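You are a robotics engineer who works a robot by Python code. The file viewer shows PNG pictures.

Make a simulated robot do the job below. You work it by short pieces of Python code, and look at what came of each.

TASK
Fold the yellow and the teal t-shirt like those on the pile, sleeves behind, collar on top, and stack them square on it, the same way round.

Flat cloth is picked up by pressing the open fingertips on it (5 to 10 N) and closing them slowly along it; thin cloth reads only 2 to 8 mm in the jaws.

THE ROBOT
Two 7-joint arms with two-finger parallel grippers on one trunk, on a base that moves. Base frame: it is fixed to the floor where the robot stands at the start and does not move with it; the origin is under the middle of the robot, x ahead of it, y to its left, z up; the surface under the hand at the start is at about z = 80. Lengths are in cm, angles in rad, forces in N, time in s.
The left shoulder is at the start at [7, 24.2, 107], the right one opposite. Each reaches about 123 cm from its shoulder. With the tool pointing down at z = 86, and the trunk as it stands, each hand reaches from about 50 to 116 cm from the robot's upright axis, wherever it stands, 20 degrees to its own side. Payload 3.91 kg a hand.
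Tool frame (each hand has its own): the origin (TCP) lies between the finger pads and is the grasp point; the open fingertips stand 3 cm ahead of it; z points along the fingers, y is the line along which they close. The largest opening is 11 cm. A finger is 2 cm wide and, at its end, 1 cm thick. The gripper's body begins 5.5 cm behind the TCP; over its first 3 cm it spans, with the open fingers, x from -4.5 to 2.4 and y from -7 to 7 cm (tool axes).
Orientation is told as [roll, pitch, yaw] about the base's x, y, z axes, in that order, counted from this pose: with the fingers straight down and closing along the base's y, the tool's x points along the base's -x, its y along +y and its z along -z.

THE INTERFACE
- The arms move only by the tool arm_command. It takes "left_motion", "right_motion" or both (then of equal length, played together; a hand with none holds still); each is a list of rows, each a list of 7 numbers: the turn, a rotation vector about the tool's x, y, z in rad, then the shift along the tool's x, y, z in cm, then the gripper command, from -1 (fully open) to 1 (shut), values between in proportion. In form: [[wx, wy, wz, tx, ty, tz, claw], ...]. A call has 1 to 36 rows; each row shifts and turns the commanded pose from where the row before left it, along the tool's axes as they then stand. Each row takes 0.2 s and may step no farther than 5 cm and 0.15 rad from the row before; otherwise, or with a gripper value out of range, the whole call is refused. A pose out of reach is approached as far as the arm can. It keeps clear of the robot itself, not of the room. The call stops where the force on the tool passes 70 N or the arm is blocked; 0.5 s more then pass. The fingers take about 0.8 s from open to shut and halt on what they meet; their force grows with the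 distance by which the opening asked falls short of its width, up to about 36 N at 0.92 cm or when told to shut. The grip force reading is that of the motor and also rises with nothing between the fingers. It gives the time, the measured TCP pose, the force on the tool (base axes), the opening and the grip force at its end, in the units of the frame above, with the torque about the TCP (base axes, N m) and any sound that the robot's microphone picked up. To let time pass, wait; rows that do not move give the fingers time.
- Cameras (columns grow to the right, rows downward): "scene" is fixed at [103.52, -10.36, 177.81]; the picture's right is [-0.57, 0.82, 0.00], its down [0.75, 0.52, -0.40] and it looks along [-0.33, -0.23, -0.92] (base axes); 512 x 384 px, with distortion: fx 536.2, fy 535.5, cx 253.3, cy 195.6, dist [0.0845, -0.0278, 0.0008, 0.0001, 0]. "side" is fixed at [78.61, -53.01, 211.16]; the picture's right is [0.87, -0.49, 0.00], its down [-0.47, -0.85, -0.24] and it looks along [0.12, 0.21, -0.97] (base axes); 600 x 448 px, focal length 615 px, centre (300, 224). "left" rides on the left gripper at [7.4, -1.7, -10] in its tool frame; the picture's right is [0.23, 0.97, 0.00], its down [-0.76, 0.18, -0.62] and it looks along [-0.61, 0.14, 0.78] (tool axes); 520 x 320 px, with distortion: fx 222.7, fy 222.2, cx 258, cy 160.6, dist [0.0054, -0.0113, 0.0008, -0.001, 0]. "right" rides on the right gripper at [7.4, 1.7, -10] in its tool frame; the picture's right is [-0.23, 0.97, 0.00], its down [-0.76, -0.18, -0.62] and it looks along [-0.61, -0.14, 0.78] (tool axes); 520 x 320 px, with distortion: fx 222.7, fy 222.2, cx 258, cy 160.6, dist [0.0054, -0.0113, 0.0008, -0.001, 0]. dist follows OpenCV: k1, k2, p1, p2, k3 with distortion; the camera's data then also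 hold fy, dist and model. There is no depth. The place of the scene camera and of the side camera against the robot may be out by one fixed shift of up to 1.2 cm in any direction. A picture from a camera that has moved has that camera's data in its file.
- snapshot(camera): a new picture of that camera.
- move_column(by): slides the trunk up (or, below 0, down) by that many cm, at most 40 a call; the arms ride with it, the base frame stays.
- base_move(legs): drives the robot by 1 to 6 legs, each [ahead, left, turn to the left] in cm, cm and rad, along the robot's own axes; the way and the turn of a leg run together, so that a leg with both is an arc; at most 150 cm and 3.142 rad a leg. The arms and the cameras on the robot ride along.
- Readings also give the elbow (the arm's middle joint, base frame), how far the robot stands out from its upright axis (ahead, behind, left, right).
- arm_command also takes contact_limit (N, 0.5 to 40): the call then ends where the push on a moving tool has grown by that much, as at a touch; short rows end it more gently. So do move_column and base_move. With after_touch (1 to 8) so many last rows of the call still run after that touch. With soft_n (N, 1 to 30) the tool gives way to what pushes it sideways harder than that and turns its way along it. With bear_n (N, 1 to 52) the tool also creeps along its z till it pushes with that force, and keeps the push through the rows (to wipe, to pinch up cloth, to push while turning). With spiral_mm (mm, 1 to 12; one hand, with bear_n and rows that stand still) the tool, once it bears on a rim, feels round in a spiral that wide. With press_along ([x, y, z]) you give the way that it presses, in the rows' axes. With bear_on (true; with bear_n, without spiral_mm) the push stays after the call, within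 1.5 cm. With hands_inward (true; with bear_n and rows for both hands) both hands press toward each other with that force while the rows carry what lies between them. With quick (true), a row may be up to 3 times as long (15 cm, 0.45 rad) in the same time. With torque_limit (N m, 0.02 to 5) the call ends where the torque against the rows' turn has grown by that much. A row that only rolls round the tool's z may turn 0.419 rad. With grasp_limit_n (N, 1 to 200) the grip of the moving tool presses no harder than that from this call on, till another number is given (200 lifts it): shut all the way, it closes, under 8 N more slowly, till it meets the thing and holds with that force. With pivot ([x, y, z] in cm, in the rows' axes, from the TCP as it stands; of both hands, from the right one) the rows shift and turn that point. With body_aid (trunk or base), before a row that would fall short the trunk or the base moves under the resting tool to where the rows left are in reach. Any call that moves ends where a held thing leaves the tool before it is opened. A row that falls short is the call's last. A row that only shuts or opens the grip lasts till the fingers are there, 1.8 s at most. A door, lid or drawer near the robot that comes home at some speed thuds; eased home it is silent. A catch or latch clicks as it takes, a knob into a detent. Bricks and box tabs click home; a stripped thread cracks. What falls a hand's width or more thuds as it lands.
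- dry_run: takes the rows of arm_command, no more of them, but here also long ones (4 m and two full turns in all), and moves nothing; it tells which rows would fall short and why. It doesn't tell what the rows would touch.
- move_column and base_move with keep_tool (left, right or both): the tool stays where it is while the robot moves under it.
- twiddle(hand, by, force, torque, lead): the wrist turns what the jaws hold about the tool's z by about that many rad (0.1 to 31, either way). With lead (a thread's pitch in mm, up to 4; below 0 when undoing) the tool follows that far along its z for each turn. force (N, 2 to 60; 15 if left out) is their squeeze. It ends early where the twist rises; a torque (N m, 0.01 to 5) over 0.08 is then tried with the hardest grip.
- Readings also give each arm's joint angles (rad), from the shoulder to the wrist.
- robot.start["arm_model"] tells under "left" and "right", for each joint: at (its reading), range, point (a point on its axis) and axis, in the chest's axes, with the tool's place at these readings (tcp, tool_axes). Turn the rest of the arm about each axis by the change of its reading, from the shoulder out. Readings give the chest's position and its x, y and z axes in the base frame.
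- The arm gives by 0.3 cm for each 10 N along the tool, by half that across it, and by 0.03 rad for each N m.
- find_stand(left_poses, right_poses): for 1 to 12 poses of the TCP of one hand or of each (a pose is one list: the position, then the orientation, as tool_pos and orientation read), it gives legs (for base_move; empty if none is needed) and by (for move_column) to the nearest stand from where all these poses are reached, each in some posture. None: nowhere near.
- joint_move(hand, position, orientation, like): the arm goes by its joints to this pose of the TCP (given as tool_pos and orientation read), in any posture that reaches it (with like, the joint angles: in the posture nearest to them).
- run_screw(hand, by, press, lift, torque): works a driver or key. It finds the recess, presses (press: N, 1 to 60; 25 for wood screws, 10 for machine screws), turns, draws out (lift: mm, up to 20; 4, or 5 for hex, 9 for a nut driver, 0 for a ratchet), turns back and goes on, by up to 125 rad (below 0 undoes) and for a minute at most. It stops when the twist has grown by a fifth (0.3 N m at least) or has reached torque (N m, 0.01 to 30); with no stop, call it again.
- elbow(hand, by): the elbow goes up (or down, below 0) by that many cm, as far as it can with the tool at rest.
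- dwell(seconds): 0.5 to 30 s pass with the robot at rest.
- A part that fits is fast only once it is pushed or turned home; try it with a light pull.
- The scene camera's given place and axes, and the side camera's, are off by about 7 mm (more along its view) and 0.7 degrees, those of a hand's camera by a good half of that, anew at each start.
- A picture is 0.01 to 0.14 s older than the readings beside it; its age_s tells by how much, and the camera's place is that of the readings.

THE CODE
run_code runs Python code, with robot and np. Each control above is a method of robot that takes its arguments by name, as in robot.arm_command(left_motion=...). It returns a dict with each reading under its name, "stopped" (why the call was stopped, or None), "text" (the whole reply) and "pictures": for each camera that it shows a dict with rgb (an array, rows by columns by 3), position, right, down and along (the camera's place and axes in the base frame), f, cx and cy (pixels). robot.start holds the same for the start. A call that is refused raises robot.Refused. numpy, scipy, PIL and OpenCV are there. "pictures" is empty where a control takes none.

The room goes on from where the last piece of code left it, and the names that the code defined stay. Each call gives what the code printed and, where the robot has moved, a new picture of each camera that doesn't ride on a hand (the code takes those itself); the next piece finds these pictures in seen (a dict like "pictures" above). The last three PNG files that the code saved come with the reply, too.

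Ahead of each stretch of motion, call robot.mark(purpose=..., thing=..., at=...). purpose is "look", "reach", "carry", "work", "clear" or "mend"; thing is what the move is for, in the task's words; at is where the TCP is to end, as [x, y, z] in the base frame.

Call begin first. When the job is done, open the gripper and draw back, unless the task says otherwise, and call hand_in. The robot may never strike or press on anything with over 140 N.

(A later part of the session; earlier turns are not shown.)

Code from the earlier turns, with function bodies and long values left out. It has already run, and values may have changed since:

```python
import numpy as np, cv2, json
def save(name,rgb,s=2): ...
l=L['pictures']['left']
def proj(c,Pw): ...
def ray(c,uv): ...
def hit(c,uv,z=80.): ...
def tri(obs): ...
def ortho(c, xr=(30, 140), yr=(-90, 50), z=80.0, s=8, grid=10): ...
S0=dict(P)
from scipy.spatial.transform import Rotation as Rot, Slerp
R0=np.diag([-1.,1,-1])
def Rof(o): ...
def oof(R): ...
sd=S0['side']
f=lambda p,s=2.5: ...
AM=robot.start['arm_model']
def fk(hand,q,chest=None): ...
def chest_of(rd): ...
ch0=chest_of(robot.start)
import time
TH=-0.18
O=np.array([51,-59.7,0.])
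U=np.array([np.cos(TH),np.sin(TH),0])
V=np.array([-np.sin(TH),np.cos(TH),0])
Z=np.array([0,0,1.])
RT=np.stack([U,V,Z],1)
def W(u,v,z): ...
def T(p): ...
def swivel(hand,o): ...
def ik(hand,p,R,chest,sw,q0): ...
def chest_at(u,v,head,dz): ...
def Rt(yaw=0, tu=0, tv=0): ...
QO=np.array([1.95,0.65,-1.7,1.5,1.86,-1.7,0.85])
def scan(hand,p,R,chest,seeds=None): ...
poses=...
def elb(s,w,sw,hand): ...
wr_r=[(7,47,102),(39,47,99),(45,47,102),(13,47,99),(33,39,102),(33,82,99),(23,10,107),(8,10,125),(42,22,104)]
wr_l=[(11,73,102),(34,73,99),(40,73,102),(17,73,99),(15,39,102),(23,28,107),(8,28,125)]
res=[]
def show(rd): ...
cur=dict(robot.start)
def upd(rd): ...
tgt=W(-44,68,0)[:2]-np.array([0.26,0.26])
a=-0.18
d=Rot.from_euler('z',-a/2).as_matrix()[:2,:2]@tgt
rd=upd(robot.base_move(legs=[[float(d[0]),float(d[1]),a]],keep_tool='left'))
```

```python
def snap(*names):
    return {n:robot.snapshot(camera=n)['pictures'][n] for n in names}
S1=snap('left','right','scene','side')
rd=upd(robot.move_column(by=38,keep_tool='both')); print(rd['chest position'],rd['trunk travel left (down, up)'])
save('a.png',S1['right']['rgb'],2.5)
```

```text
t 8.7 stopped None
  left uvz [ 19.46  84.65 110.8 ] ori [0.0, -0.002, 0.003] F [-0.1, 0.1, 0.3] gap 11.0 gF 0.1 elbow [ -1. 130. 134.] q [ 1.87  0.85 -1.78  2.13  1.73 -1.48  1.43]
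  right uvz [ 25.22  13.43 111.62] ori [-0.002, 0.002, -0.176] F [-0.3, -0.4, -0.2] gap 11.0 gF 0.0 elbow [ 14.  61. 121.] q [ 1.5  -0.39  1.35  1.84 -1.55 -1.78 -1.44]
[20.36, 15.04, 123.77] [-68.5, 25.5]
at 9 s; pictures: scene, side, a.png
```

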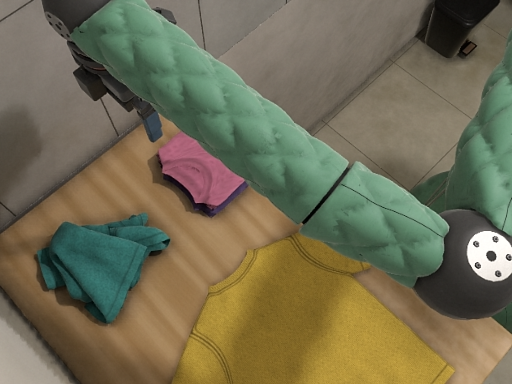

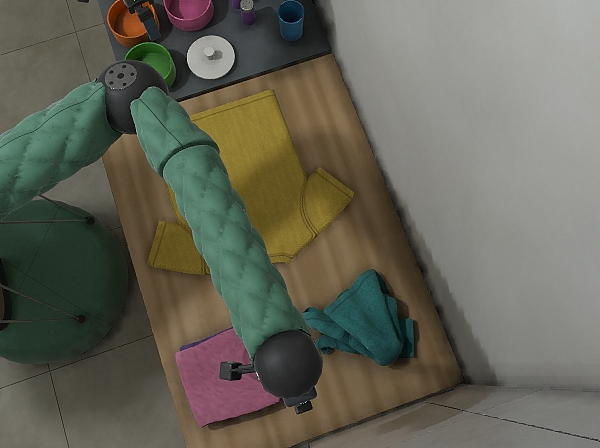

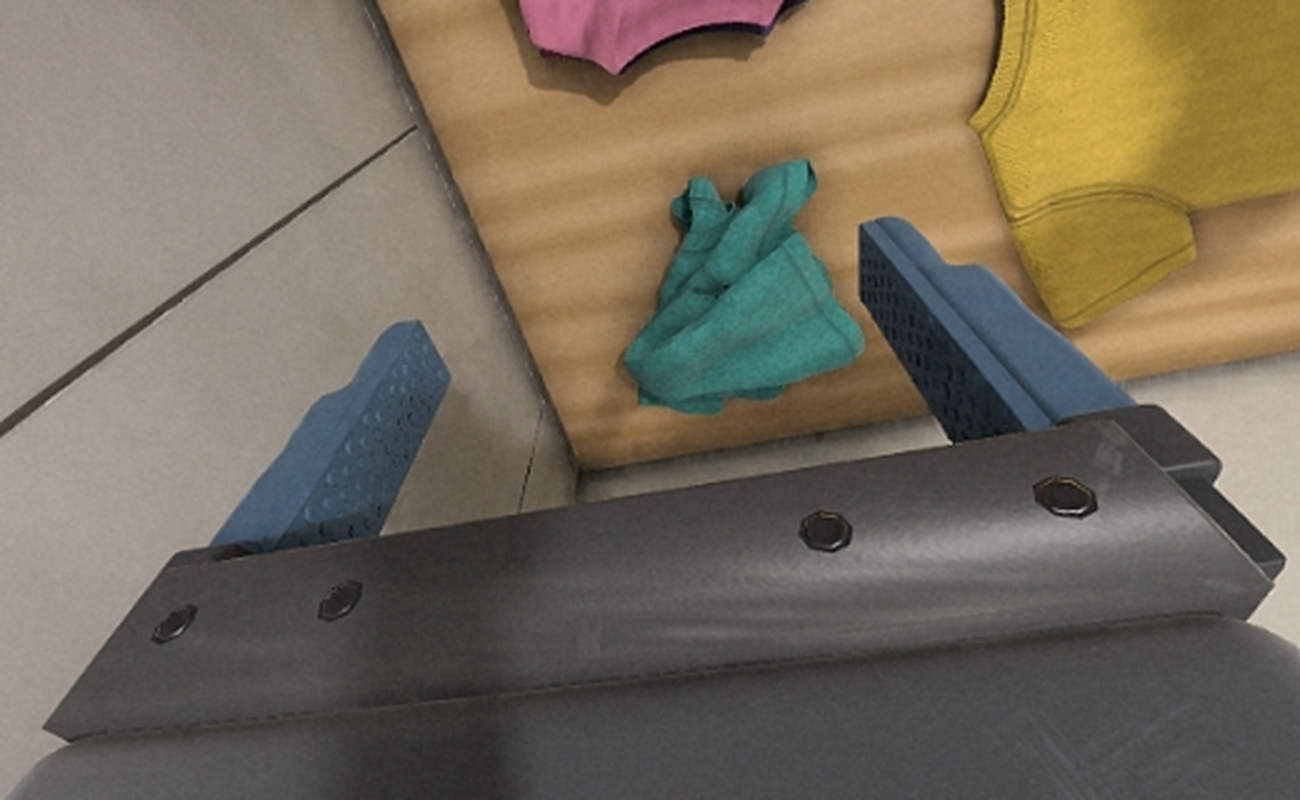

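```python
chn=chest_of(cur); chp=(chn[0]+np.array([0,0,21.]),chn[1])
q0=np.array(cur['right_joint angles'])
for sw in (0.5,0.7,0.9):
    q1,e=ik('right',W(7,47,97),Rt(np.pi/2),chp,sw,np.array([0.5,0.5,-0.3,1.8,0.5,-1.6,0]))
    print(sw,q1.round(2),e)
    for s in np.linspace(0,1,7):
        t,R,o=fk('right',q0+(q1-q0)*s,chp); print('   tcp',T(t).round(),'wr',T(o[5]).round(),'el',T(o[3]).round(),'z',R[:,2].round(1))
chq=chp
for k,(p,R) in poses.items():
    s=''
    for sw in np.arange(0.1,1.7,0.2):
        q,e=ik('right',W(*p),R,chq,sw,np.array([0.5,0.5,-0.3,1.8,0.5,-1.6,0])); el=T(fk('right',q,chq)[2][3])
        s+='     --     ' if e>0.1 else ' %3.0f/%3.0f/%4.1f'%(el[1],el[2],q[5])
    print('%12s'%k,s)
```

```text
0.5 [ 0.04  0.45 -0.36  2.22  0.49 -2.01 -0.95] 1.285366860364161
   tcp [ 24.  13. 133.] wr [ 24.  13. 152.] el [ 14.  61. 142.] z [ 0. -0. -1.]
   tcp [ 23.   6. 135.] wr [ 19.  10. 153.] el [ 14.  54. 130.] z [ 0.1 -0.3 -1. ]
   tcp [ 24.   4. 138.] wr [ 18.  12. 154.] el [ 10.  47. 119.] z [ 0.3 -0.5 -0.8]
   tcp [ 28.  10. 137.] wr [ 18.  19. 151.] el [  2.  41. 108.] z [ 0.4 -0.6 -0.7]
   tcp [ 30.  22. 129.] wr [ 19.  28. 143.] el [ -8.  34. 101.] z [ 0.5 -0.5 -0.7]
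   tcp [ 24.  35. 113.] wr [ 16.  38. 130.] el [-19.  28.  96.] z [ 0.4 -0.2 -0.9]
   tcp [ 7. 47. 96.] wr [  7.  47. 115.] el [-32.  21.  96.] z [ 0.  0. -1.]
0.7 [ 0.13  0.58 -0.49  2.22  0.63 -1.97 -0.8 ] 1.0283238505435428e-13
   tcp [ 24.  13. 133.] wr [ 24.  13. 152.] el [ 14.  61. 142.] z [ 0. -0. -1.]
   tcp [ 23.   5. 137.] wr [ 19.   9. 155.] el [ 14.  53. 131.] z [ 0.2 -0.3 -0.9]
   tcp [ 24.   3. 143.] wr [ 17.  12. 157.] el [ 11.  45. 120.] z [ 0.3 -0.5 -0.8]
   tcp [ 29.  10. 143.] wr [ 18.  20. 155.] el [  4.  37. 111.] z [ 0.5 -0.6 -0.6]
   tcp [ 32.  23. 134.] wr [ 19.  30. 147.] el [ -6.  30. 103.] z [ 0.6 -0.5 -0.7]
   tcp [ 26.  37. 116.] wr [ 17.  40. 133.] el [-17.  22. 100.] z [ 0.5 -0.2 -0.9]
   tcp [ 7. 47. 97.] wr [  7.  47. 116.] el [-28.  16. 100.] z [-0.  0. -1.]
0.9 [ 0.25  0.73 -0.66  2.22  0.75 -1.85 -0.64] 5.950365204929425e-14
   tcp [ 24.  13. 133.] wr [ 24.  13. 152.] el [ 14.  61. 142.] z [ 0. -0. -1.]
   tcp [ 23.   3. 141.] wr [ 18.   9. 158.] el [ 14.  52. 132.] z [ 0.2 -0.4 -0.9]
   tcp [ 25.   2. 149.] wr [ 16.  12. 162.] el [ 12.  43. 122.] z [ 0.4 -0.6 -0.7]
   tcp [ 30.  11. 151.] wr [ 17.  21. 161.] el [  5.  34. 114.] z [ 0.6 -0.7 -0.5]
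   tcp [ 34.  26. 141.] wr [ 20.  32. 151.] el [ -3.  25. 107.] z [ 0.7 -0.5 -0.5]
   tcp [ 28.  40. 119.] wr [ 17.  42. 135.] el [-14.  17. 104.] z [ 0.5 -0.2 -0.8]
   tcp [ 7. 47. 97.] wr [  7.  47. 116.] el [-24.  10. 105.] z [-0.  0. -1.]
 near sleeve   39/ 91/-1.9  31/ 92/-1.8  24/ 95/-1.8  17/ 98/-1.7  12/102/-1.6   7/107/-1.5   5/113/-1.4   4/119/-1.3
    near end      --          --          --          --          --       22/110/-2.0  20/114/-1.8  19/119/-1.7
  far sleeve   43/102/-1.7  38/102/-1.6  34/104/-1.6  30/106/-1.5  27/109/-1.5  24/113/-1.4  23/117/-1.3  22/121/-1.2
     far end   40/ 91/-1.1  32/ 92/-1.1  25/ 94/-1.1  19/ 97/-1.1  14/102/-1.1  10/106/-1.1   7/112/-1.1   6/118/-1.0
          sh   39/ 95/-1.8  33/ 96/-1.8  27/ 98/-1.7  22/101/-1.6  17/105/-1.6  14/110/-1.5  11/115/-1.4  10/120/-1.2
      sh end   57/101/-2.0  54/102/-2.0     --          --       46/108/-2.0  45/112/-1.9  44/115/-1.9  45/119/-1.8
        pile   31/ 95/-1.9  25/ 96/-1.9  18/ 98/-1.8  13/102/-1.7   7/106/-1.6   3/111/-1.5  -1/117/-1.4  -4/122/-1.3
       pile+   31/ 95/-1.9  25/ 96/-1.9  18/ 98/-1.8  13/102/-1.7   7/106/-1.6   3/111/-1.5  -1/117/-1.4  -4/122/-1.3
   pile near      --          --          --          --        3/109/-2.0  -2/116/-1.8  -6/124/-1.7  -9/132/-1.5
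        heap   33/102/-1.7  28/102/-1.7  23/104/-1.6  19/107/-1.6  16/110/-1.5  13/113/-1.4  10/118/-1.3   9/122/-1.2
at 9 s; pictures: none, as the robot has not moved
```

```python
def jac(hand,q,chest):
    m=AM[hand]; pts=np.array(m['point'],float); ax=np.array(m['axis'],float); dq=np.array(q)-np.array(m['at'])
    R=np.eye(3); t=np.zeros(3); P_=[];A_=[]
    for i in range(7):
        P_.append(R@pts[i]+t); A_.append(R@ax[i])
        Ri=Rot.from_rotvec(ax[i]/np.linalg.norm(ax[i])*dq[i]).as_matrix()
        t=R@(pts[i]-Ri@pts[i])+t; R=R@Ri
    tcp=R@np.array(m['tcp'])+t; Rt_=R@np.array(m['tool_axes']).T
    cp,cR=chest; P_=np.array(P_)@cR.T+cp; A_=np.array(A_)@cR.T; tcp=cR@tcp+cp
    return tcp,cR@Rt_,np.vstack([np.cross(A_,tcp-P_).T,A_.T]),P_
def simik(hand,q,chest,path):
    q=np.array(q,float); out=[]; rg=np.array(AM[hand]['range'])
    for p,R in path:
        for it in range(4):
            t,Rc,J,P_=jac(hand,q,chest); e=np.r_[p-t,Rot.from_matrix(R@Rc.T).as_rotvec()]
            dq=np.linalg.pinv(J)@e
            bad=((q+dq<rg[:,0])|(q+dq>rg[:,1]))
            if bad.any():
                J2=J.copy(); J2[:,bad]=0; dq=np.linalg.pinv(J2)@e
            q=np.clip(q+dq,rg[:,0],rg[:,1])
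        out.append((q.copy(),T(P_[3]),np.linalg.norm(e[:3])))
    return out
def lin(p0,Ra,p1,Rb,n=20):
    sl=Slerp([0,1],Rot.from_matrix([Ra,Rb])); return [(p0+(p1-p0)*s,sl(s).as_matrix()) for s in np.linspace(0,1,n+1)[1:]]
for h,qa,qb in [('left',robot.start['left_joint angles'],[2.044, 0.824, -1.658, 2.03, 1.962, -1.662, 1.386]),('left',[2.044, 0.824, -1.658, 2.03, 1.962, -1.662, 1.386],cur['left_joint angles']),('right',[1.676, -0.346, 1.23, 1.738, -1.731, -1.922, -1.435],cur['right_joint angles'])]:
    a=fk(h,qa,ch0); b=fk(h,qb,ch0); print(simik(h,qa,ch0,lin(a[0],a[1],b[0],b[1]))[-1][0].round(2),np.round(qb,2))
t,R,o=fk('right',q0,chn)
for ch,zz in [(chn,0),(chn,-12),(chp,0),(chp,-12)]:
    s=''; q=q0.copy()
    for sw in np.arange(-1.4,0.8,0.2):
        q,e=ik('right',t+zz*Z,R,ch,sw,q); el=T(fk('right',q,ch)[2][3]); s+='    --    ' if e>0.1 else ' %3.0f/%3.0f/%4.2f'%(el[1],el[2],q[5])
    print(s)
```

```text
[ 2.05  0.82 -1.67  2.03  1.97 -1.66  1.38] [ 2.04  0.82 -1.66  2.03  1.96 -1.66  1.39]
[ 1.87  0.85 -1.78  2.13  1.73 -1.48  1.43] [ 1.87  0.85 -1.78  2.13  1.73 -1.48  1.43]
[ 1.5  -0.39  1.35  1.84 -1.55 -1.78 -1.44] [ 1.5  -0.39  1.35  1.84 -1.55 -1.78 -1.44]
  61/121/-1.77  59/114/-1.94    --        --        --        --        --        --        --        --        --    
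    --      60/107/-1.83  57/100/-1.99    --        --        --        --        --        --        --        --    
    --      61/124/-1.75  58/117/-1.90    --        --        --        --        --        --        --        --    
  61/125/-1.48  60/119/-1.62  58/112/-1.75  55/107/-1.87  51/102/-1.97    --        --        --        --        --      13/102/-1.97
at 9 s; pictures: none, as the robot has not moved
```

```python
t,R,o=fk('right',q0,chn); wr=o[5]
for tilt in (0.6,0.8):
    Rn=Rot.from_rotvec(-V*tilt).as_matrix()@R; tn=wr+Rn@R.T@(t-wr)
    qa=simik('right',q0,chn,lin(t,R,tn,Rn))[-1][0]; print('tilted',T(tn).round(1),qa.round(2))
    t2,R2,o2=fk('right',qa,chp); q=qa.copy(); s=''
    for sw in np.arange(-1.4,0.01,0.2):
        q,e=ik('right',t2,R2,chp,sw,q); el=T(fk('right',q,chp)[2][3]); s+='    --    ' if e>0.1 else ' %3.0f/%3.0f/%4.2f'%(el[1],el[2],q[5])
    print(s)
    out=simik('right',q,chp,lin(t2,R2,W(7,47,92),Rt(np.pi/2)))
    for qq,el,e in out[3::4]: print(qq.round(2),el.round(),round(e,2))
```

```text
tilted [ 34.8  13.3 115.8] [ 1.56 -0.4   1.41  1.84 -1.   -1.62 -1.38]
  61/142/-1.66  59/135/-1.79  55/128/-1.90  51/122/-1.99    --        --        --        --    
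[ 0.5   0.55  0.14  1.99  0.69 -1.98 -0.15] [-12.  15. 107.] 0.0
[ 0.33  0.56  0.06  2.1   0.75 -1.97 -0.32] [-19.  15. 103.] 0.0
[ 0.2   0.58 -0.08  2.17  0.75 -1.93 -0.49] [-25.  14. 101.] 0.0
[ 0.12  0.6  -0.29  2.19  0.69 -1.89 -0.65] [-28.  14. 100.] 0.0
[ 0.1   0.6  -0.53  2.15  0.59 -1.86 -0.81] [-30.  15. 100.] 0.0
tilted [ 37.7  13.3 118.3] [ 1.56 -0.4   1.42  1.84 -0.8  -1.57 -1.37]
  61/142/-1.61  59/135/-1.72  55/128/-1.81  51/122/-1.88  45/117/-1.92  39/113/-1.93  32/111/-1.92  25/110/-1.87
[ 0.56  0.32  0.3   1.99  0.48 -1.97 -0.4 ] [ -7.  26. 104.] 0.0
[ 0.37  0.34  0.21  2.1   0.57 -2.   -0.55] [-16.  25.  99.] 0.0
[ 0.2   0.37  0.07  2.17  0.6  -2.   -0.69] [-24.  24.  96.] 0.0
[ 0.07  0.42 -0.13  2.19  0.55 -1.97 -0.84] [-30.  22.  96.] 0.0
[ 0.02  0.45 -0.39  2.15  0.46 -1.95 -0.97] [-33.  21.  96.] 0.0
at 9 s; pictures: none, as the robot has not moved
```

```python
def pose(h): return np.array(cur[h+'_tool_pos'],float),Rof(cur[h+'_orientation'])
claw=lambda g: float(np.clip(1-2*g/11,-1,1))
GAP={'left':11.,'right':11.}
def rows_of(h,path,gaps,start=None):
    p,R=start if start is not None else pose(h); out=[]
    gaps=np.broadcast_to(gaps,(len(path),))
    for (pn,Rn),g in zip(path,gaps):
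        out.append([float(x) for x in np.r_[Rot.from_matrix(R.T@Rn).as_rotvec(),R.T@(pn-p),claw(g)]]); p,R=pn,Rn
    return out
from scipy.interpolate import PchipInterpolator, CubicSpline
def ease(n,a=0.25):
    # trapezoid speed profile with smooth ends
    t=(np.arange(n)+.5)/n; v=np.minimum(1,np.minimum(t,1-t)/a); v=np.sin(v*np.pi/2); s=np.cumsum(v); return s/s[-1]
def curve(wps,n,knots=None,a=0.25):
    ps=np.array([w[0] for w in wps],float); Rs=Rot.from_matrix([w[1] for w in wps])
    if knots is None:
        d=np.maximum(np.linalg.norm(np.diff(ps,axis=0),axis=1),[25*(Rs[i].inv()*Rs[i+1]).magnitude() for i in range(len(wps)-1)])+1e-6
        knots=np.r_[0,np.cumsum(d)]
    knots=np.array(knots,float)/knots[-1]
    f_=PchipInterpolator(knots,ps@RT); sl=Slerp(knots,Rs); s=np.clip(ease(n,a),0,1)
    return [(f_(x)@RT.T,sl(x).as_matrix()) for x in s]
def predict(h,path,every=4):
    ch=chest_of(cur); q=cur[h+'_joint angles']; t,R,_=fk(h,q,ch); off=t-pose(h)[0]
    out=simik(h,q,ch,[(p+off,R_) for p,R_ in path]); rg=np.array(AM[h]['range'])
    qs=np.array([o[0] for o in out]); el=np.array([o[1] for o in out])
    print(h,'elbow end',el[-1].round(),'min v',el[:,1].min().round(1),'min z',el[:,2].min().round(1),'q end',qs[-1].round(2),'margin',np.minimum(qs-rg[:,0],rg[:,1]-qs).min(0).round(2),'err',round(max(o[2] for o in out),2))
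    return out
def go(left=None,right=None,gl=None,gr=None,dry=False,**kw):
    a={}
    for h,pth,g in(('left',left,gl),('right',right,gr)):
        if pth is None: continue
        g=GAP[h] if g is None else g
        a[h+'_motion']=rows_of(h,pth,g); rr=np.array(a[h+'_motion'])
        if dry:
            print(h,'rows',len(rr),'max step',np.linalg.norm(rr[:,3:6],axis=1).max().round(2),np.linalg.norm(rr[:,:3],axis=1).max().round(3)); predict(h,pth)
    if dry:
        tx=robot.dry_run(**a)['text']; print(tx); return tx=='every row is in reach'
    rd=upd(robot.arm_command(**a,**kw))
    for h,pth,g in(('left',left,gl),('right',right,gr)):
        if pth is not None and g is not None: GAP[h]=float(np.atleast_1d(g)[-1])
    return rd
p,R=pose('right'); wr=p-19*R[:,2]
Rn=Rot.from_rotvec(-V*0.8).as_matrix()@R; pn=wr+19*Rn[:,2]+4*Z
pth=curve([(p,R),(pn,Rn)],8)
if go(right=pth,dry=True):
    rd=go(right=pth); print('aim',T(pn).round(2),oof(Rn).round(3)); print(rd['pictures'].keys())
    rd=upd(robot.move_column(by=21,keep_tool='left')); print(rd['chest position'])
```

```text
right rows 8 max step 2.53 0.121
right elbow end [ 13.  62. 128.] min v 61.2 min z 121.8 q end [ 1.65 -0.4   1.44  1.82 -0.89 -1.56 -1.38] margin [1.32 0.   1.12 0.68 1.34 0.24 1.57] err 0.0
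every row is in reach
t 11.3 stopped None
  left uvz [ 19.48  84.64 110.87] ori [0.002, -0.002, 0.003] F [-0.1, -0.1, 0.2] gap 11.0 gF 0.2 elbow [ -1. 130. 134.] q [ 1.87  0.85 -1.78  2.13  1.73 -1.48  1.44]
  right uvz [ 38.69  13.27 121.54] ori [0.002, -0.798, -0.178] F [-0.6, 0.2, -0.1] gap 11.0 gF 0.0 elbow [ 14.  61. 126.] q [ 1.6  -0.39  1.39  1.83 -0.85 -1.61 -1.35]
aim [ 38.86  13.43 121.36] [-0.006 -0.798 -0.174]
dict_keys([])
t 15.1 stopped None
  left uvz [ 19.47  84.61 110.86] ori [0.002, -0.002, 0.003] F [0.1, 0.1, 0.2] gap 11.0 gF 0.1 elbow [  2. 129. 146.] q [ 1.62  0.81 -1.93  2.1   1.42 -1.27  1.48]
  right uvz [ 38.75  13.34 142.46] ori [0.002, -0.798, -0.178] F [-0.4, 0.1, 0.1] gap 11.0 gF 0.0 elbow [ 14.  61. 148.] q [ 1.61 -0.39  1.4   1.83 -0.85 -1.6  -1.36]
[20.63, 15.02, 144.95]
at 15 s; pictures: scene, side
```

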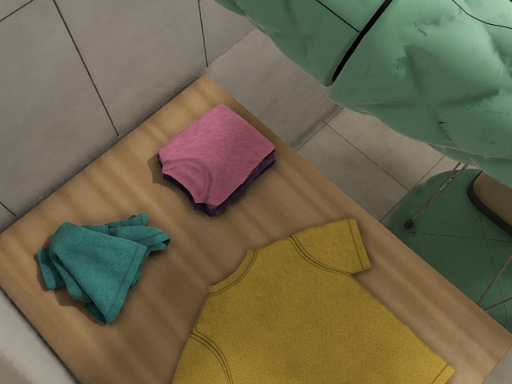

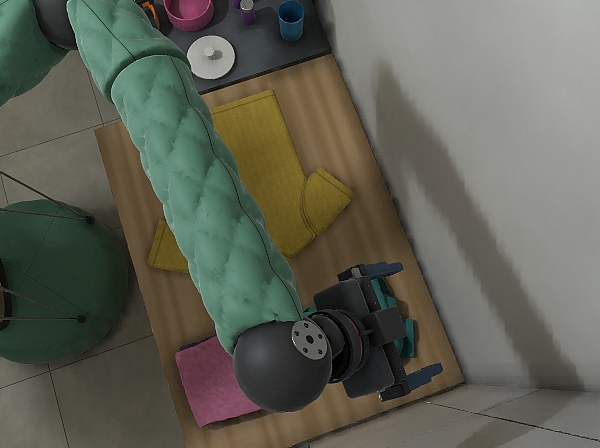

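```python
S2=snap('scene')
rd=upd(robot.elbow(hand='right',by=-38)); print(rd['text'][:200])
pr=curve([pose('right'),(W(7,47,93),Rt(np.pi/2))],22)
pl=curve([pose('left'),(W(12.5,72.5,93),Rt(-np.pi/2))],22)
go(pl,pr,dry=True)
```

```text
t 18.3 stopped None
  left uvz [ 19.49  84.5  110.91] ori [0.002, -0.002, 0.003] F [0.3, 0.0, 0.2] gap 11.0 gF 0.2 elbow [  2. 129. 146.] q [ 1.62  0.82 -1.93  2.1   1.42 -1.27  1.48]
  right uvz [ 38.73  13.11 142.44] ori [0.0, -0.798, -0.178] F [-0.7, -0.1, -0.1] gap 11.0 gF 0.0 elbow [  4.  29. 113.] q [ 0.85  0.26  0.39  1.83  0.24 -1.96 -0.31]
t: 18.3
left_tool_pos: [85.3, 19.95, 110.91]
left_orientation: [0.002, -0.002, 0.003]
left_wrist_force: [0.3, 0.0, 0.2]
left_wrist_torque: [-0.01, 0.04, 0.0]
left_finger_gap: 11.0
left_finger_force: 0
left rows 22 max step 1.26 0.097
left elbow end [ 11. 115. 139.] min v 115.2 min z 138.8 q end [ 1.48  0.5  -2.16  2.01  1.2  -1.05  0.06] margin [1.35 0.9  0.41 0.42 1.43 0.73 1.54] err 0.0
right rows 22 max step 3.76 0.095
right elbow end [-32.  17.  98.] min v 17.1 min z 97.8 q end [ 0.05  0.54 -0.45  2.2   0.54 -1.94 -0.86] margin [1.2  0.66 2.11 0.28 2.15 0.   2.14] err 0.0
every row is in reach
at 18 s; pictures: scene, side
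```

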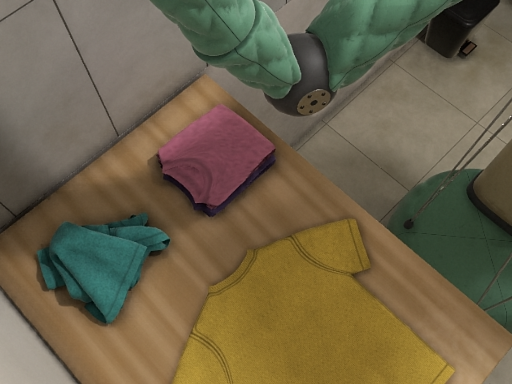

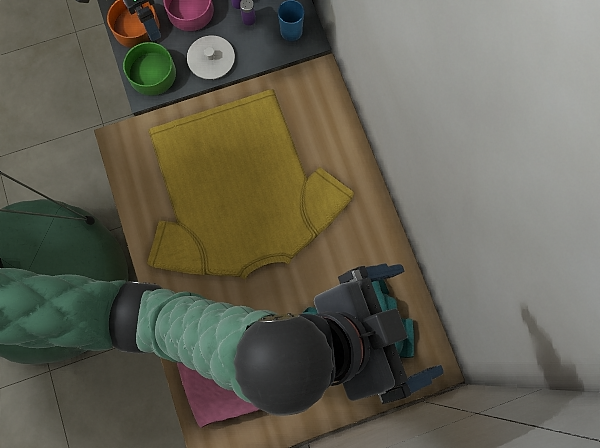

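```python
S3=snap('scene','side')
def tmap(c,ur=(-3,60),vr=(-3,83),z=80.,s=12,grid=5,gain=1.0):
    us=np.arange(ur[1],ur[0],-1/s); vs=np.arange(vr[1],vr[0],-1/s)
    A,B=np.meshgrid(us,vs,indexing='ij')
    Pw=O+A[...,None]*U+B[...,None]*V+z*Z
    uv,zz=proj(c,Pw); d=Pw-c['position']; uv[(zz<=0)|(zz/np.linalg.norm(d,axis=-1)<0.5)]=-100
    im=cv2.remap(np.asarray(c['rgb']).astype(np.uint8),uv[...,0].astype(np.float32),uv[...,1].astype(np.float32),cv2.INTER_CUBIC)
    im=np.clip(im.astype(float)*gain,0,255).astype(np.uint8)
    if grid:
        ov=im.copy()
        gu=range(int(np.ceil(ur[0]/grid))*grid,int(ur[1])+1,grid); gv=range(int(np.ceil(vr[0]/grid))*grid,int(vr[1])+1,grid)
        for x in gu: r_=int(round((ur[1]-x)*s)); cv2.line(ov,(0,r_),(im.shape[1],r_),(255,255,255),1)
        for y in gv: c_=int(round((vr[1]-y)*s)); cv2.line(ov,(c_,0),(c_,im.shape[0]),(255,255,255),1)
        im=cv2.addWeighted(im,0.8,ov,0.2,0)
        for x in gu: r_=int(round((ur[1]-x)*s)); cv2.putText(im,str(x),(2,r_-2),0,0.45,(255,255,255),1)
        for y in gv: c_=int(round((vr[1]-y)*s)); cv2.putText(im,str(y),(c_+2,12),0,0.45,(255,255,255),1)
    return im
save('a.png',tmap(S3['side'],gain=1.3),1); save('b.png',tmap(S3['scene']),1)
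save('c.png',np.vstack([np.hstack([tmap(S0['left'],s=8),tmap(S0['right'],s=8)]),np.hstack([tmap(S1['left'],s=8),tmap(S1['right'],s=8)])]),1)
```

```text
at 18 s; pictures: a.png, b.png, c.png
```

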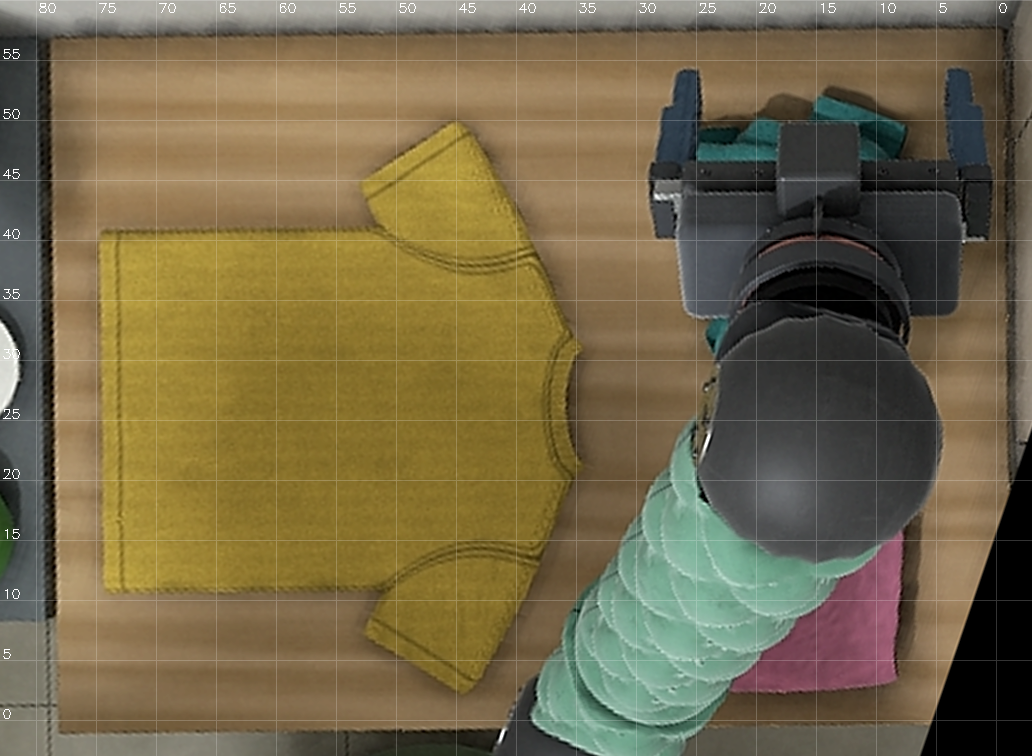

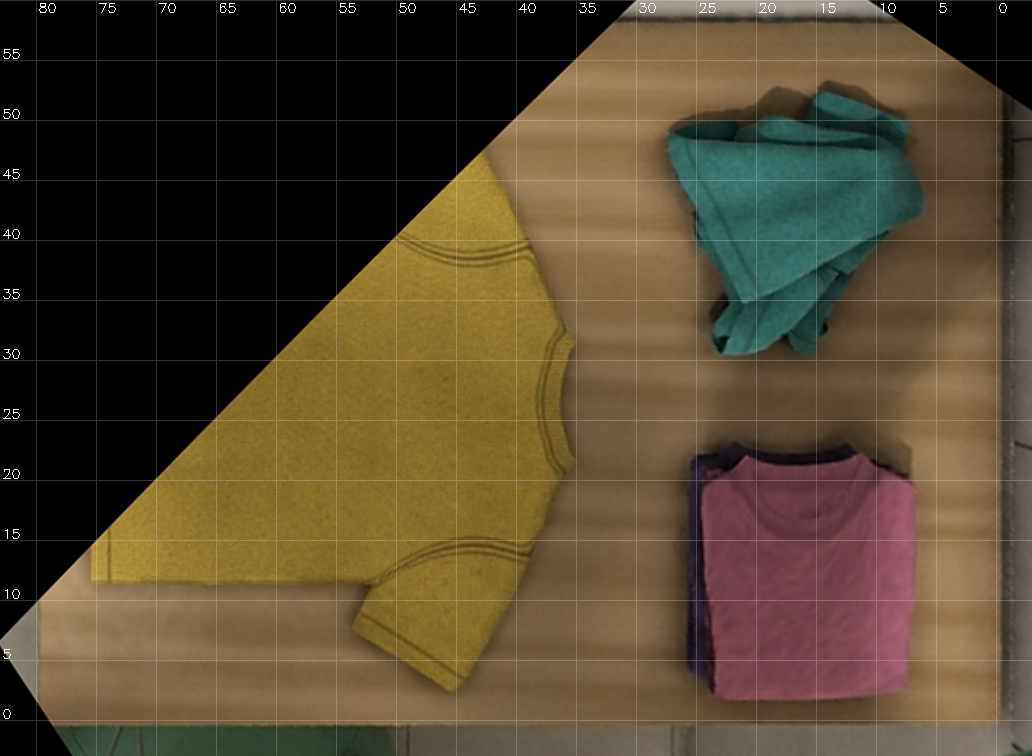

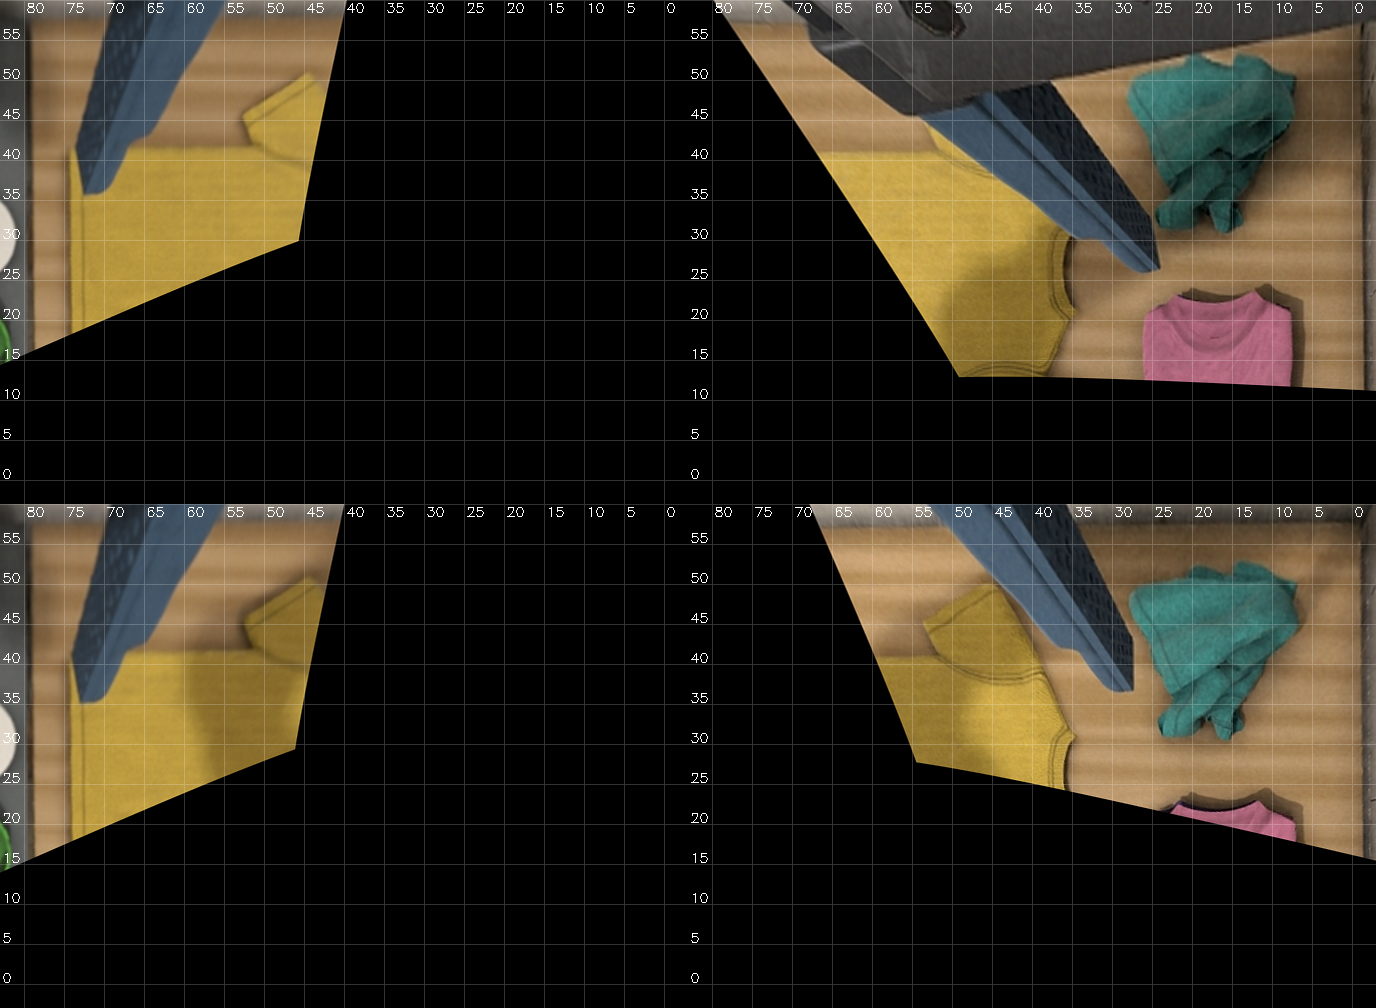

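```python
n=22
pr=curve([pose('right'),(W(6.5,47,90),Rt(np.pi/2))],n)
pl=curve([pose('left'),(W(13.1,73.2,90),Rt(-np.pi/2))],n)
gl=np.linspace(11,3.2,n); gr=np.linspace(11,3.6,n)
if go(pl,pr,gl,gr,dry=True):
    robot.mark(purpose='reach',thing='yellow t-shirt, near sleeve and hem corner',at=list(W(6.5,47,83)))
    go(pl,pr,gl,gr)
    S4=snap('left','right')
    save('a.png',np.vstack([S4['left']['rgb'],S4['right']['rgb']]),2)
    save('b.png',np.hstack([tmap(S4['left'],(0,30),(58,82),80.3,24,2),tmap(S4['right'],(-2,28),(34,60),80.3,24,2)]),1)
```

```text
left rows 22 max step 1.37 0.097
left elbow end [ 11. 115. 137.] min v 114.9 min z 137.3 q end [ 1.45  0.49 -2.18  1.97  1.17 -1.02  0.05] margin [1.35 0.89 0.39 0.42 1.43 0.73 1.54] err 0.0
right rows 22 max step 3.9 0.095
right elbow end [-34.  18.  97.] min v 18.3 min z 97.0 q end [ 0.    0.51 -0.44  2.17  0.49 -1.9  -0.91] margin [1.15 0.66 2.13 0.29 2.19 0.01 2.09] err 0.0
every row is in reach
t 24.0 stopped None
  left uvz [13.02 73.3  90.09] ori [-0.004, 0.004, -1.745] F [0.1, 0.0, 0.2] gap 3.19 gF 0.0 elbow [ 11. 115. 137.] q [ 1.46  0.49 -2.18  1.96  1.17 -1.02  0.05]
  right uvz [ 6.58 47.11 89.95] ori [0.0, 0.0, 1.391] F [-0.2, 0.3, -0.2] gap 3.61 gF 0.0 elbow [-28.  10. 103.] q [ 0.17  0.71 -0.68  2.15  0.65 -1.74 -0.69]
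at 24 s; pictures: scene, side, a.png, b.png
```

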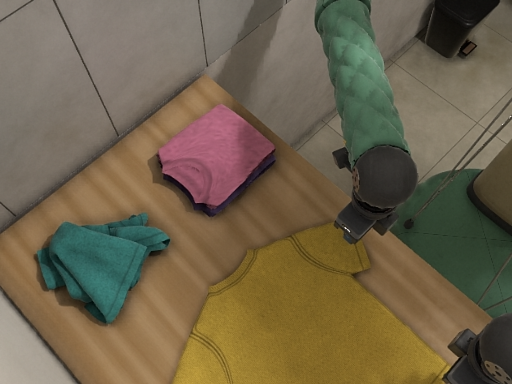

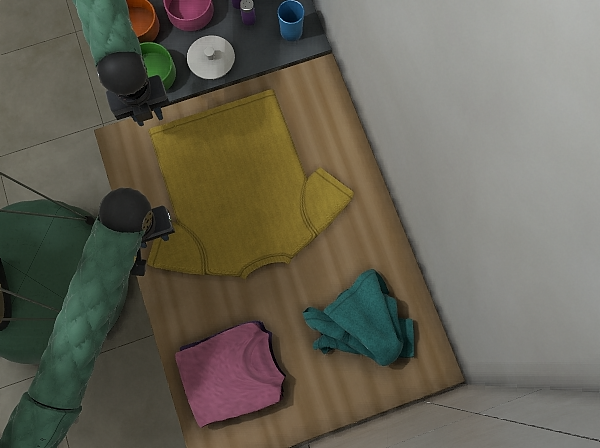

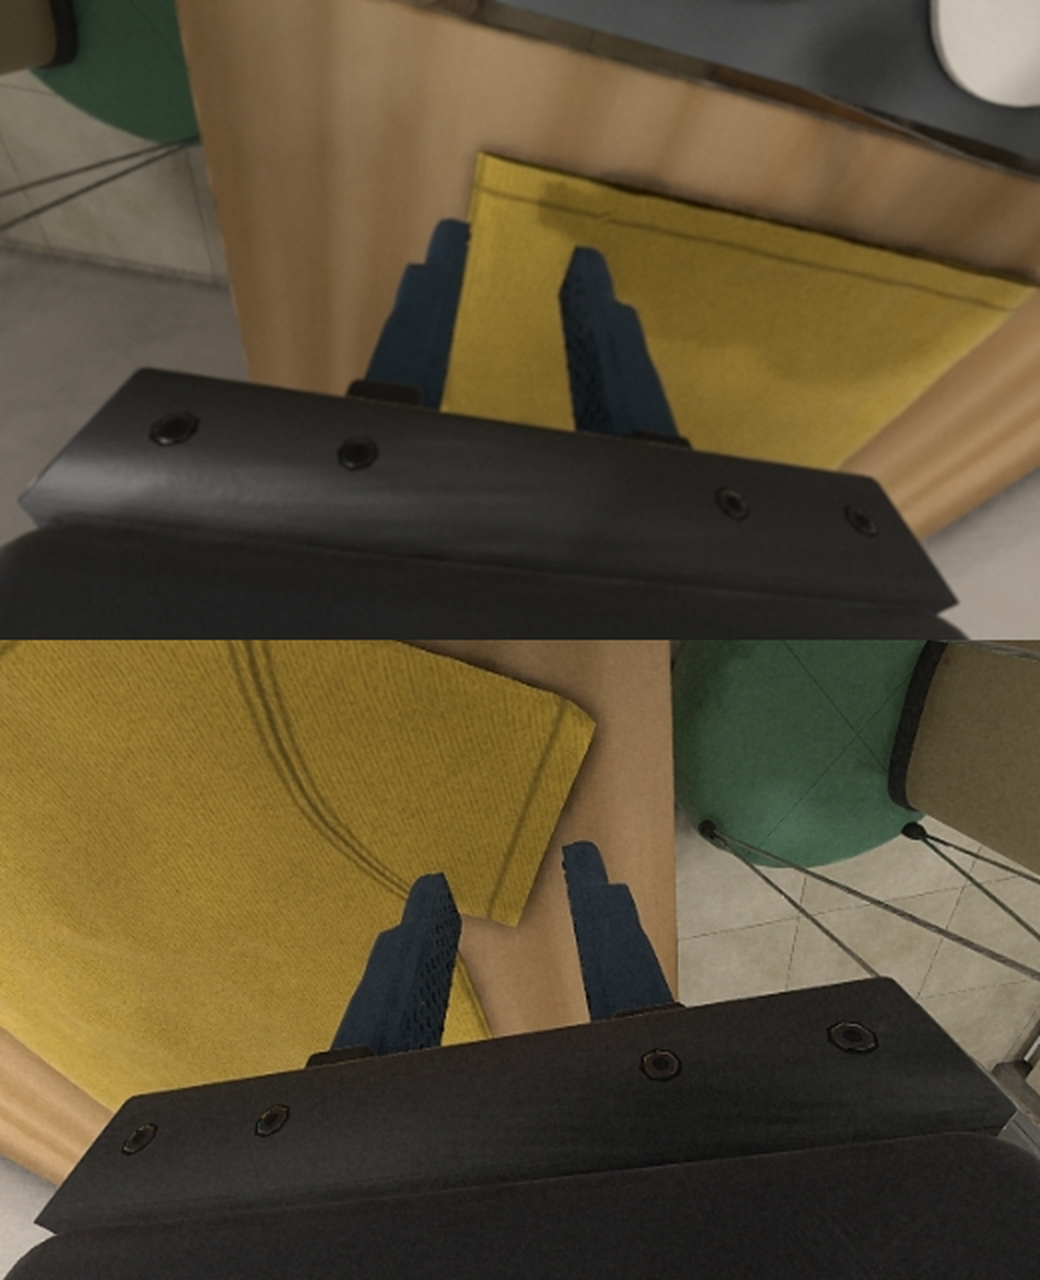

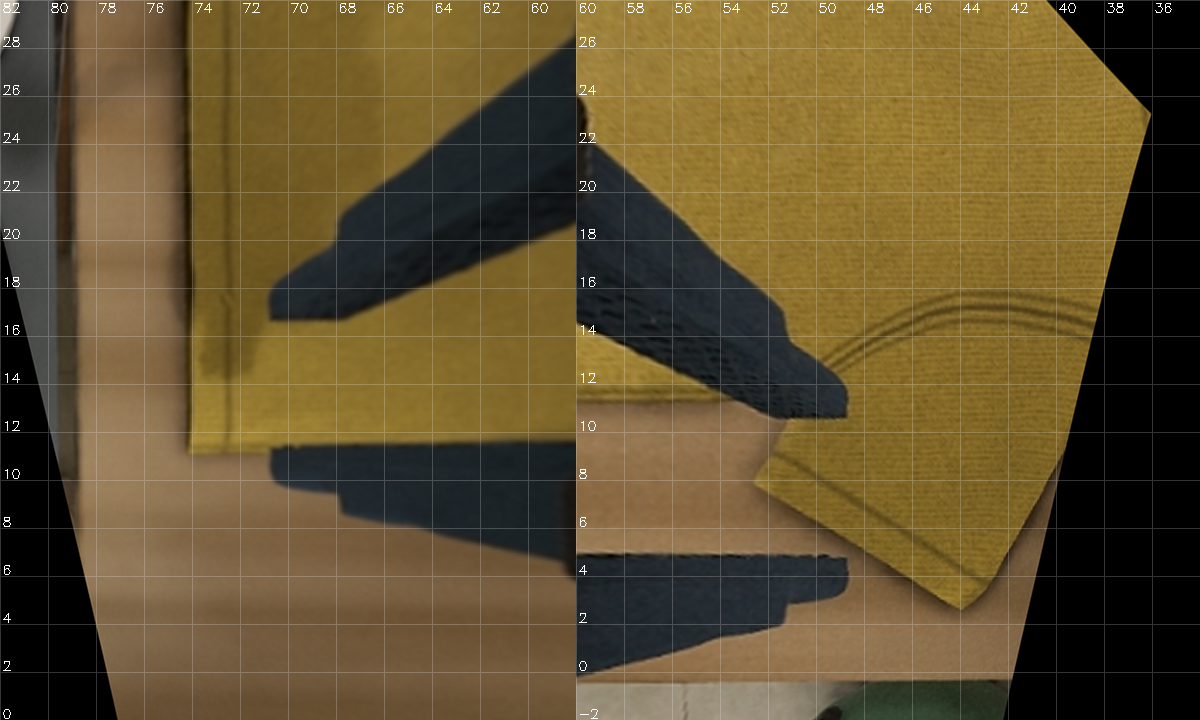

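```python
RL=Rt(-np.pi/2); RR=Rt(np.pi/2)
pl=curve([pose('left'),(W(13.2,72.6,85),RL)],4)+[(W(13.2,72.6,z),RL) for z in np.arange(84.6,81.5,-0.3)]
pr=curve([pose('right'),(W(6.6,46.8,85),RR)],4)+[(W(6.6,46.8,z),RR) for z in np.arange(84.6,81.5,-0.3)]
t0=time.time(); rd=go(pl,pr,contact_limit=3); print(time.time()-t0)
S5=snap('left','right'); save('a.png',np.vstack([S5['left']['rgb'],S5['right']['rgb']]),2)
```

```text
t 28.0 stopped stopped in row 11 (right hand): the force on the tool changed by as much as was asked; the commanded pose now lies on the row's line, as far along as the tool got
  left uvz [13.28 72.48 83.36] ori [0.002, -0.002, -1.754] F [-0.2, 0.2, 0.3] gap 3.19 gF 0.1 elbow [ 11. 113. 132.] q [ 1.36  0.44 -2.2   1.85  1.11 -0.96  0.04]
  right uvz [ 6.68 46.75 83.33] ori [0.0, 0.0, 1.391] F [-0.7, 0.1, 1.9] gap 3.61 gF 0.1 elbow [-29.  11. 102.] q [ 0.13  0.69 -0.71  2.04  0.59 -1.64 -0.74]
15.660594463348389
at 28 s; pictures: scene, side, a.png
```

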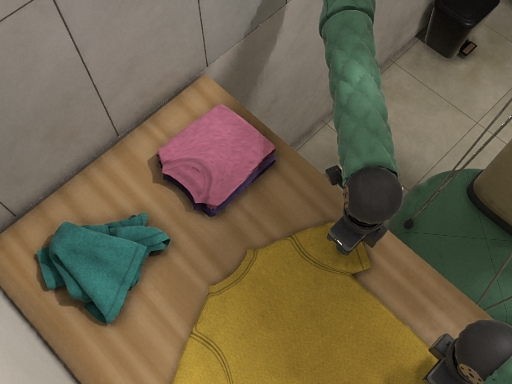

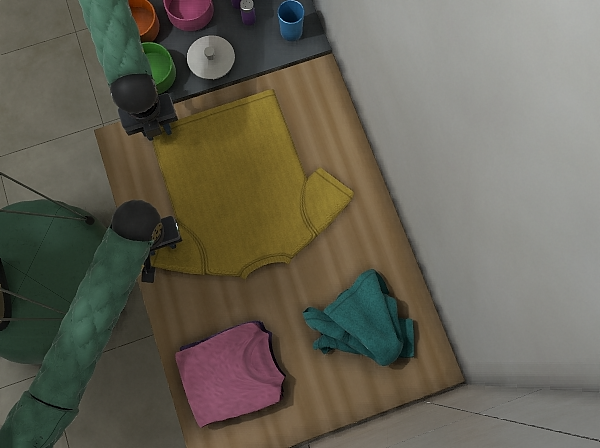

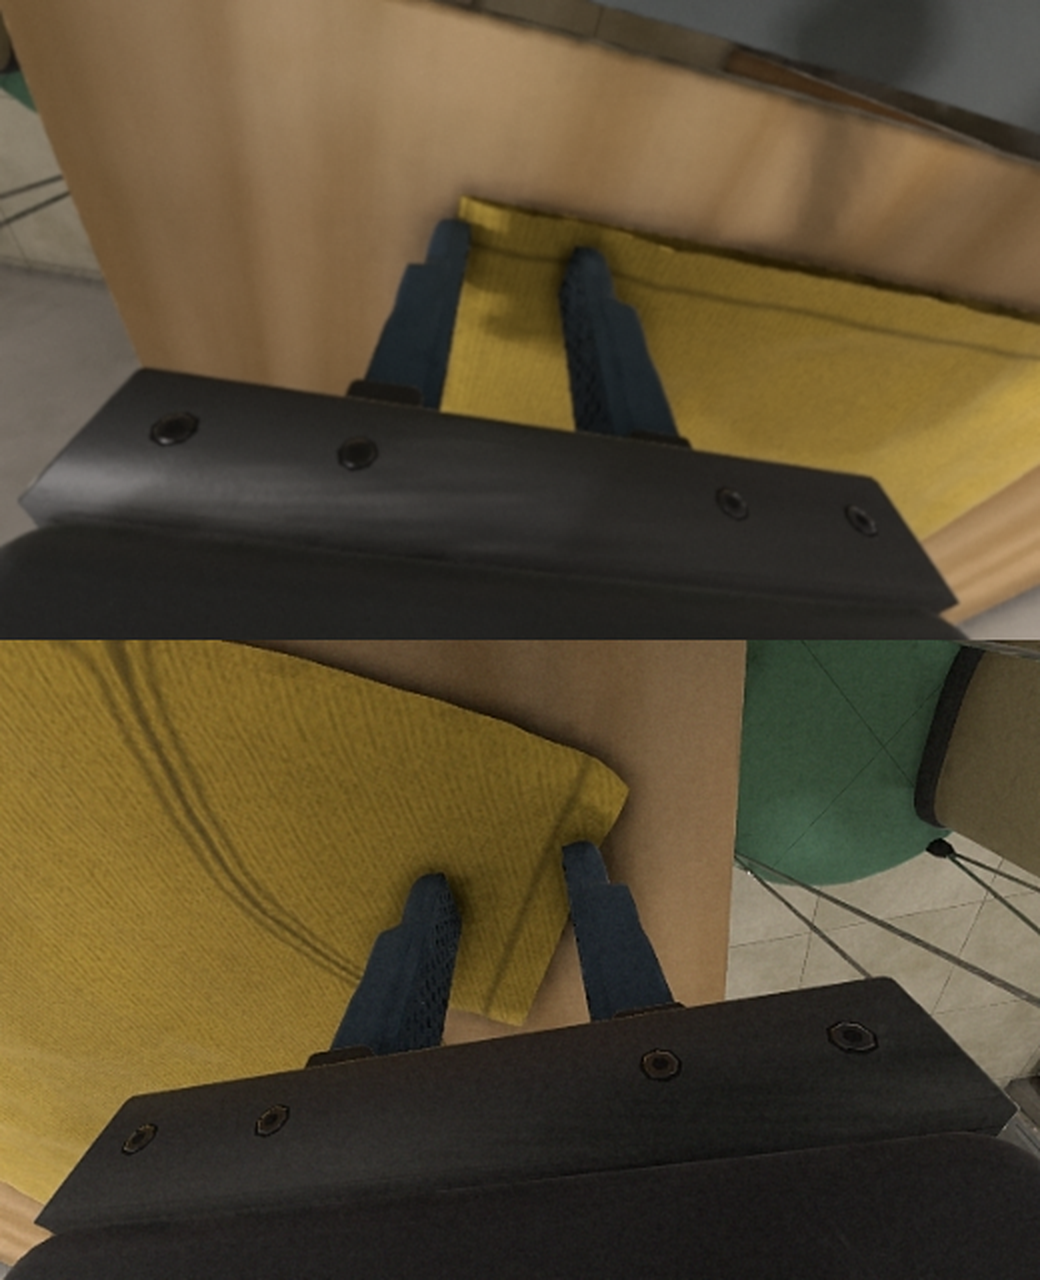

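```python
def pinch(dirs,force=7,still=3,step=0.45,hold=3):
    # dirs: hand -> world shift of the TCP while closing
    n=int(max(np.floor(GAP[h]/step) for h in dirs)); a={}
    for h,dv in dirs.items():
        p,R=pose(h); g0=GAP[h]; nh=max(1,min(n,int(g0/0.36)))
        s=np.r_[np.zeros(still+n-nh),np.arange(1,nh+1)/nh,np.ones(hold)]
        a[h]=([(p+np.asarray(dv)*min(1,x*1.1),R) for x in s],g0*(1-s))
    return go(a.get('left',(None,))[0],a.get('right',(None,))[0],a['left'][1] if 'left' in a else None,a['right'][1] if 'right' in a else None,bear_n=force)
def look(fn='a.png'):
    s=snap('left','right'); save(fn,np.vstack([s['left']['rgb'],s['right']['rgb']]),2); return s
rd=pinch({'left':1.3*U,'right':1.5*U}); print(rd['text'][:300])
S6=look()
```

```text
t 35.7 stopped None
  left uvz [14.52 72.52 83.19] ori [0.005, 0.002, -1.758] F [-1.4, 0.6, 6.9] gap 0.37 gF 35.8 elbow [ 11. 113. 132.] q [ 1.36  0.44 -2.19  1.83  1.13 -0.96  0.01]
  right uvz [ 8.1  46.8  83.29] ori [0.005, 0.0, 1.391] F [-1.3, 1.3, 6.6] gap 0.48 gF 4.9 elbow [-28.  12. 102.] q [ 0.15  0.68 -0.71  2.01  0.61 -1.64 -0.75]
t: 35.7
left_tool_pos: [78.27, 9.05, 83.19]
left_orientation: [0.005, 0.002, -1.758]
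left_wrist_force: [-1.4, 0.6, 6.9]
left_mean force: [-1.35, 0.61, 6.93]
left_wrist_torque: [0.02, -0.05, -0.01]
left_finger_gap: 0.37
left_finger_force: 35.8
left_joint angles: [1.361, 0.44, -2.19, 1.826, 1.126, -0.
at 36 s; pictures: scene, side, a.png
```

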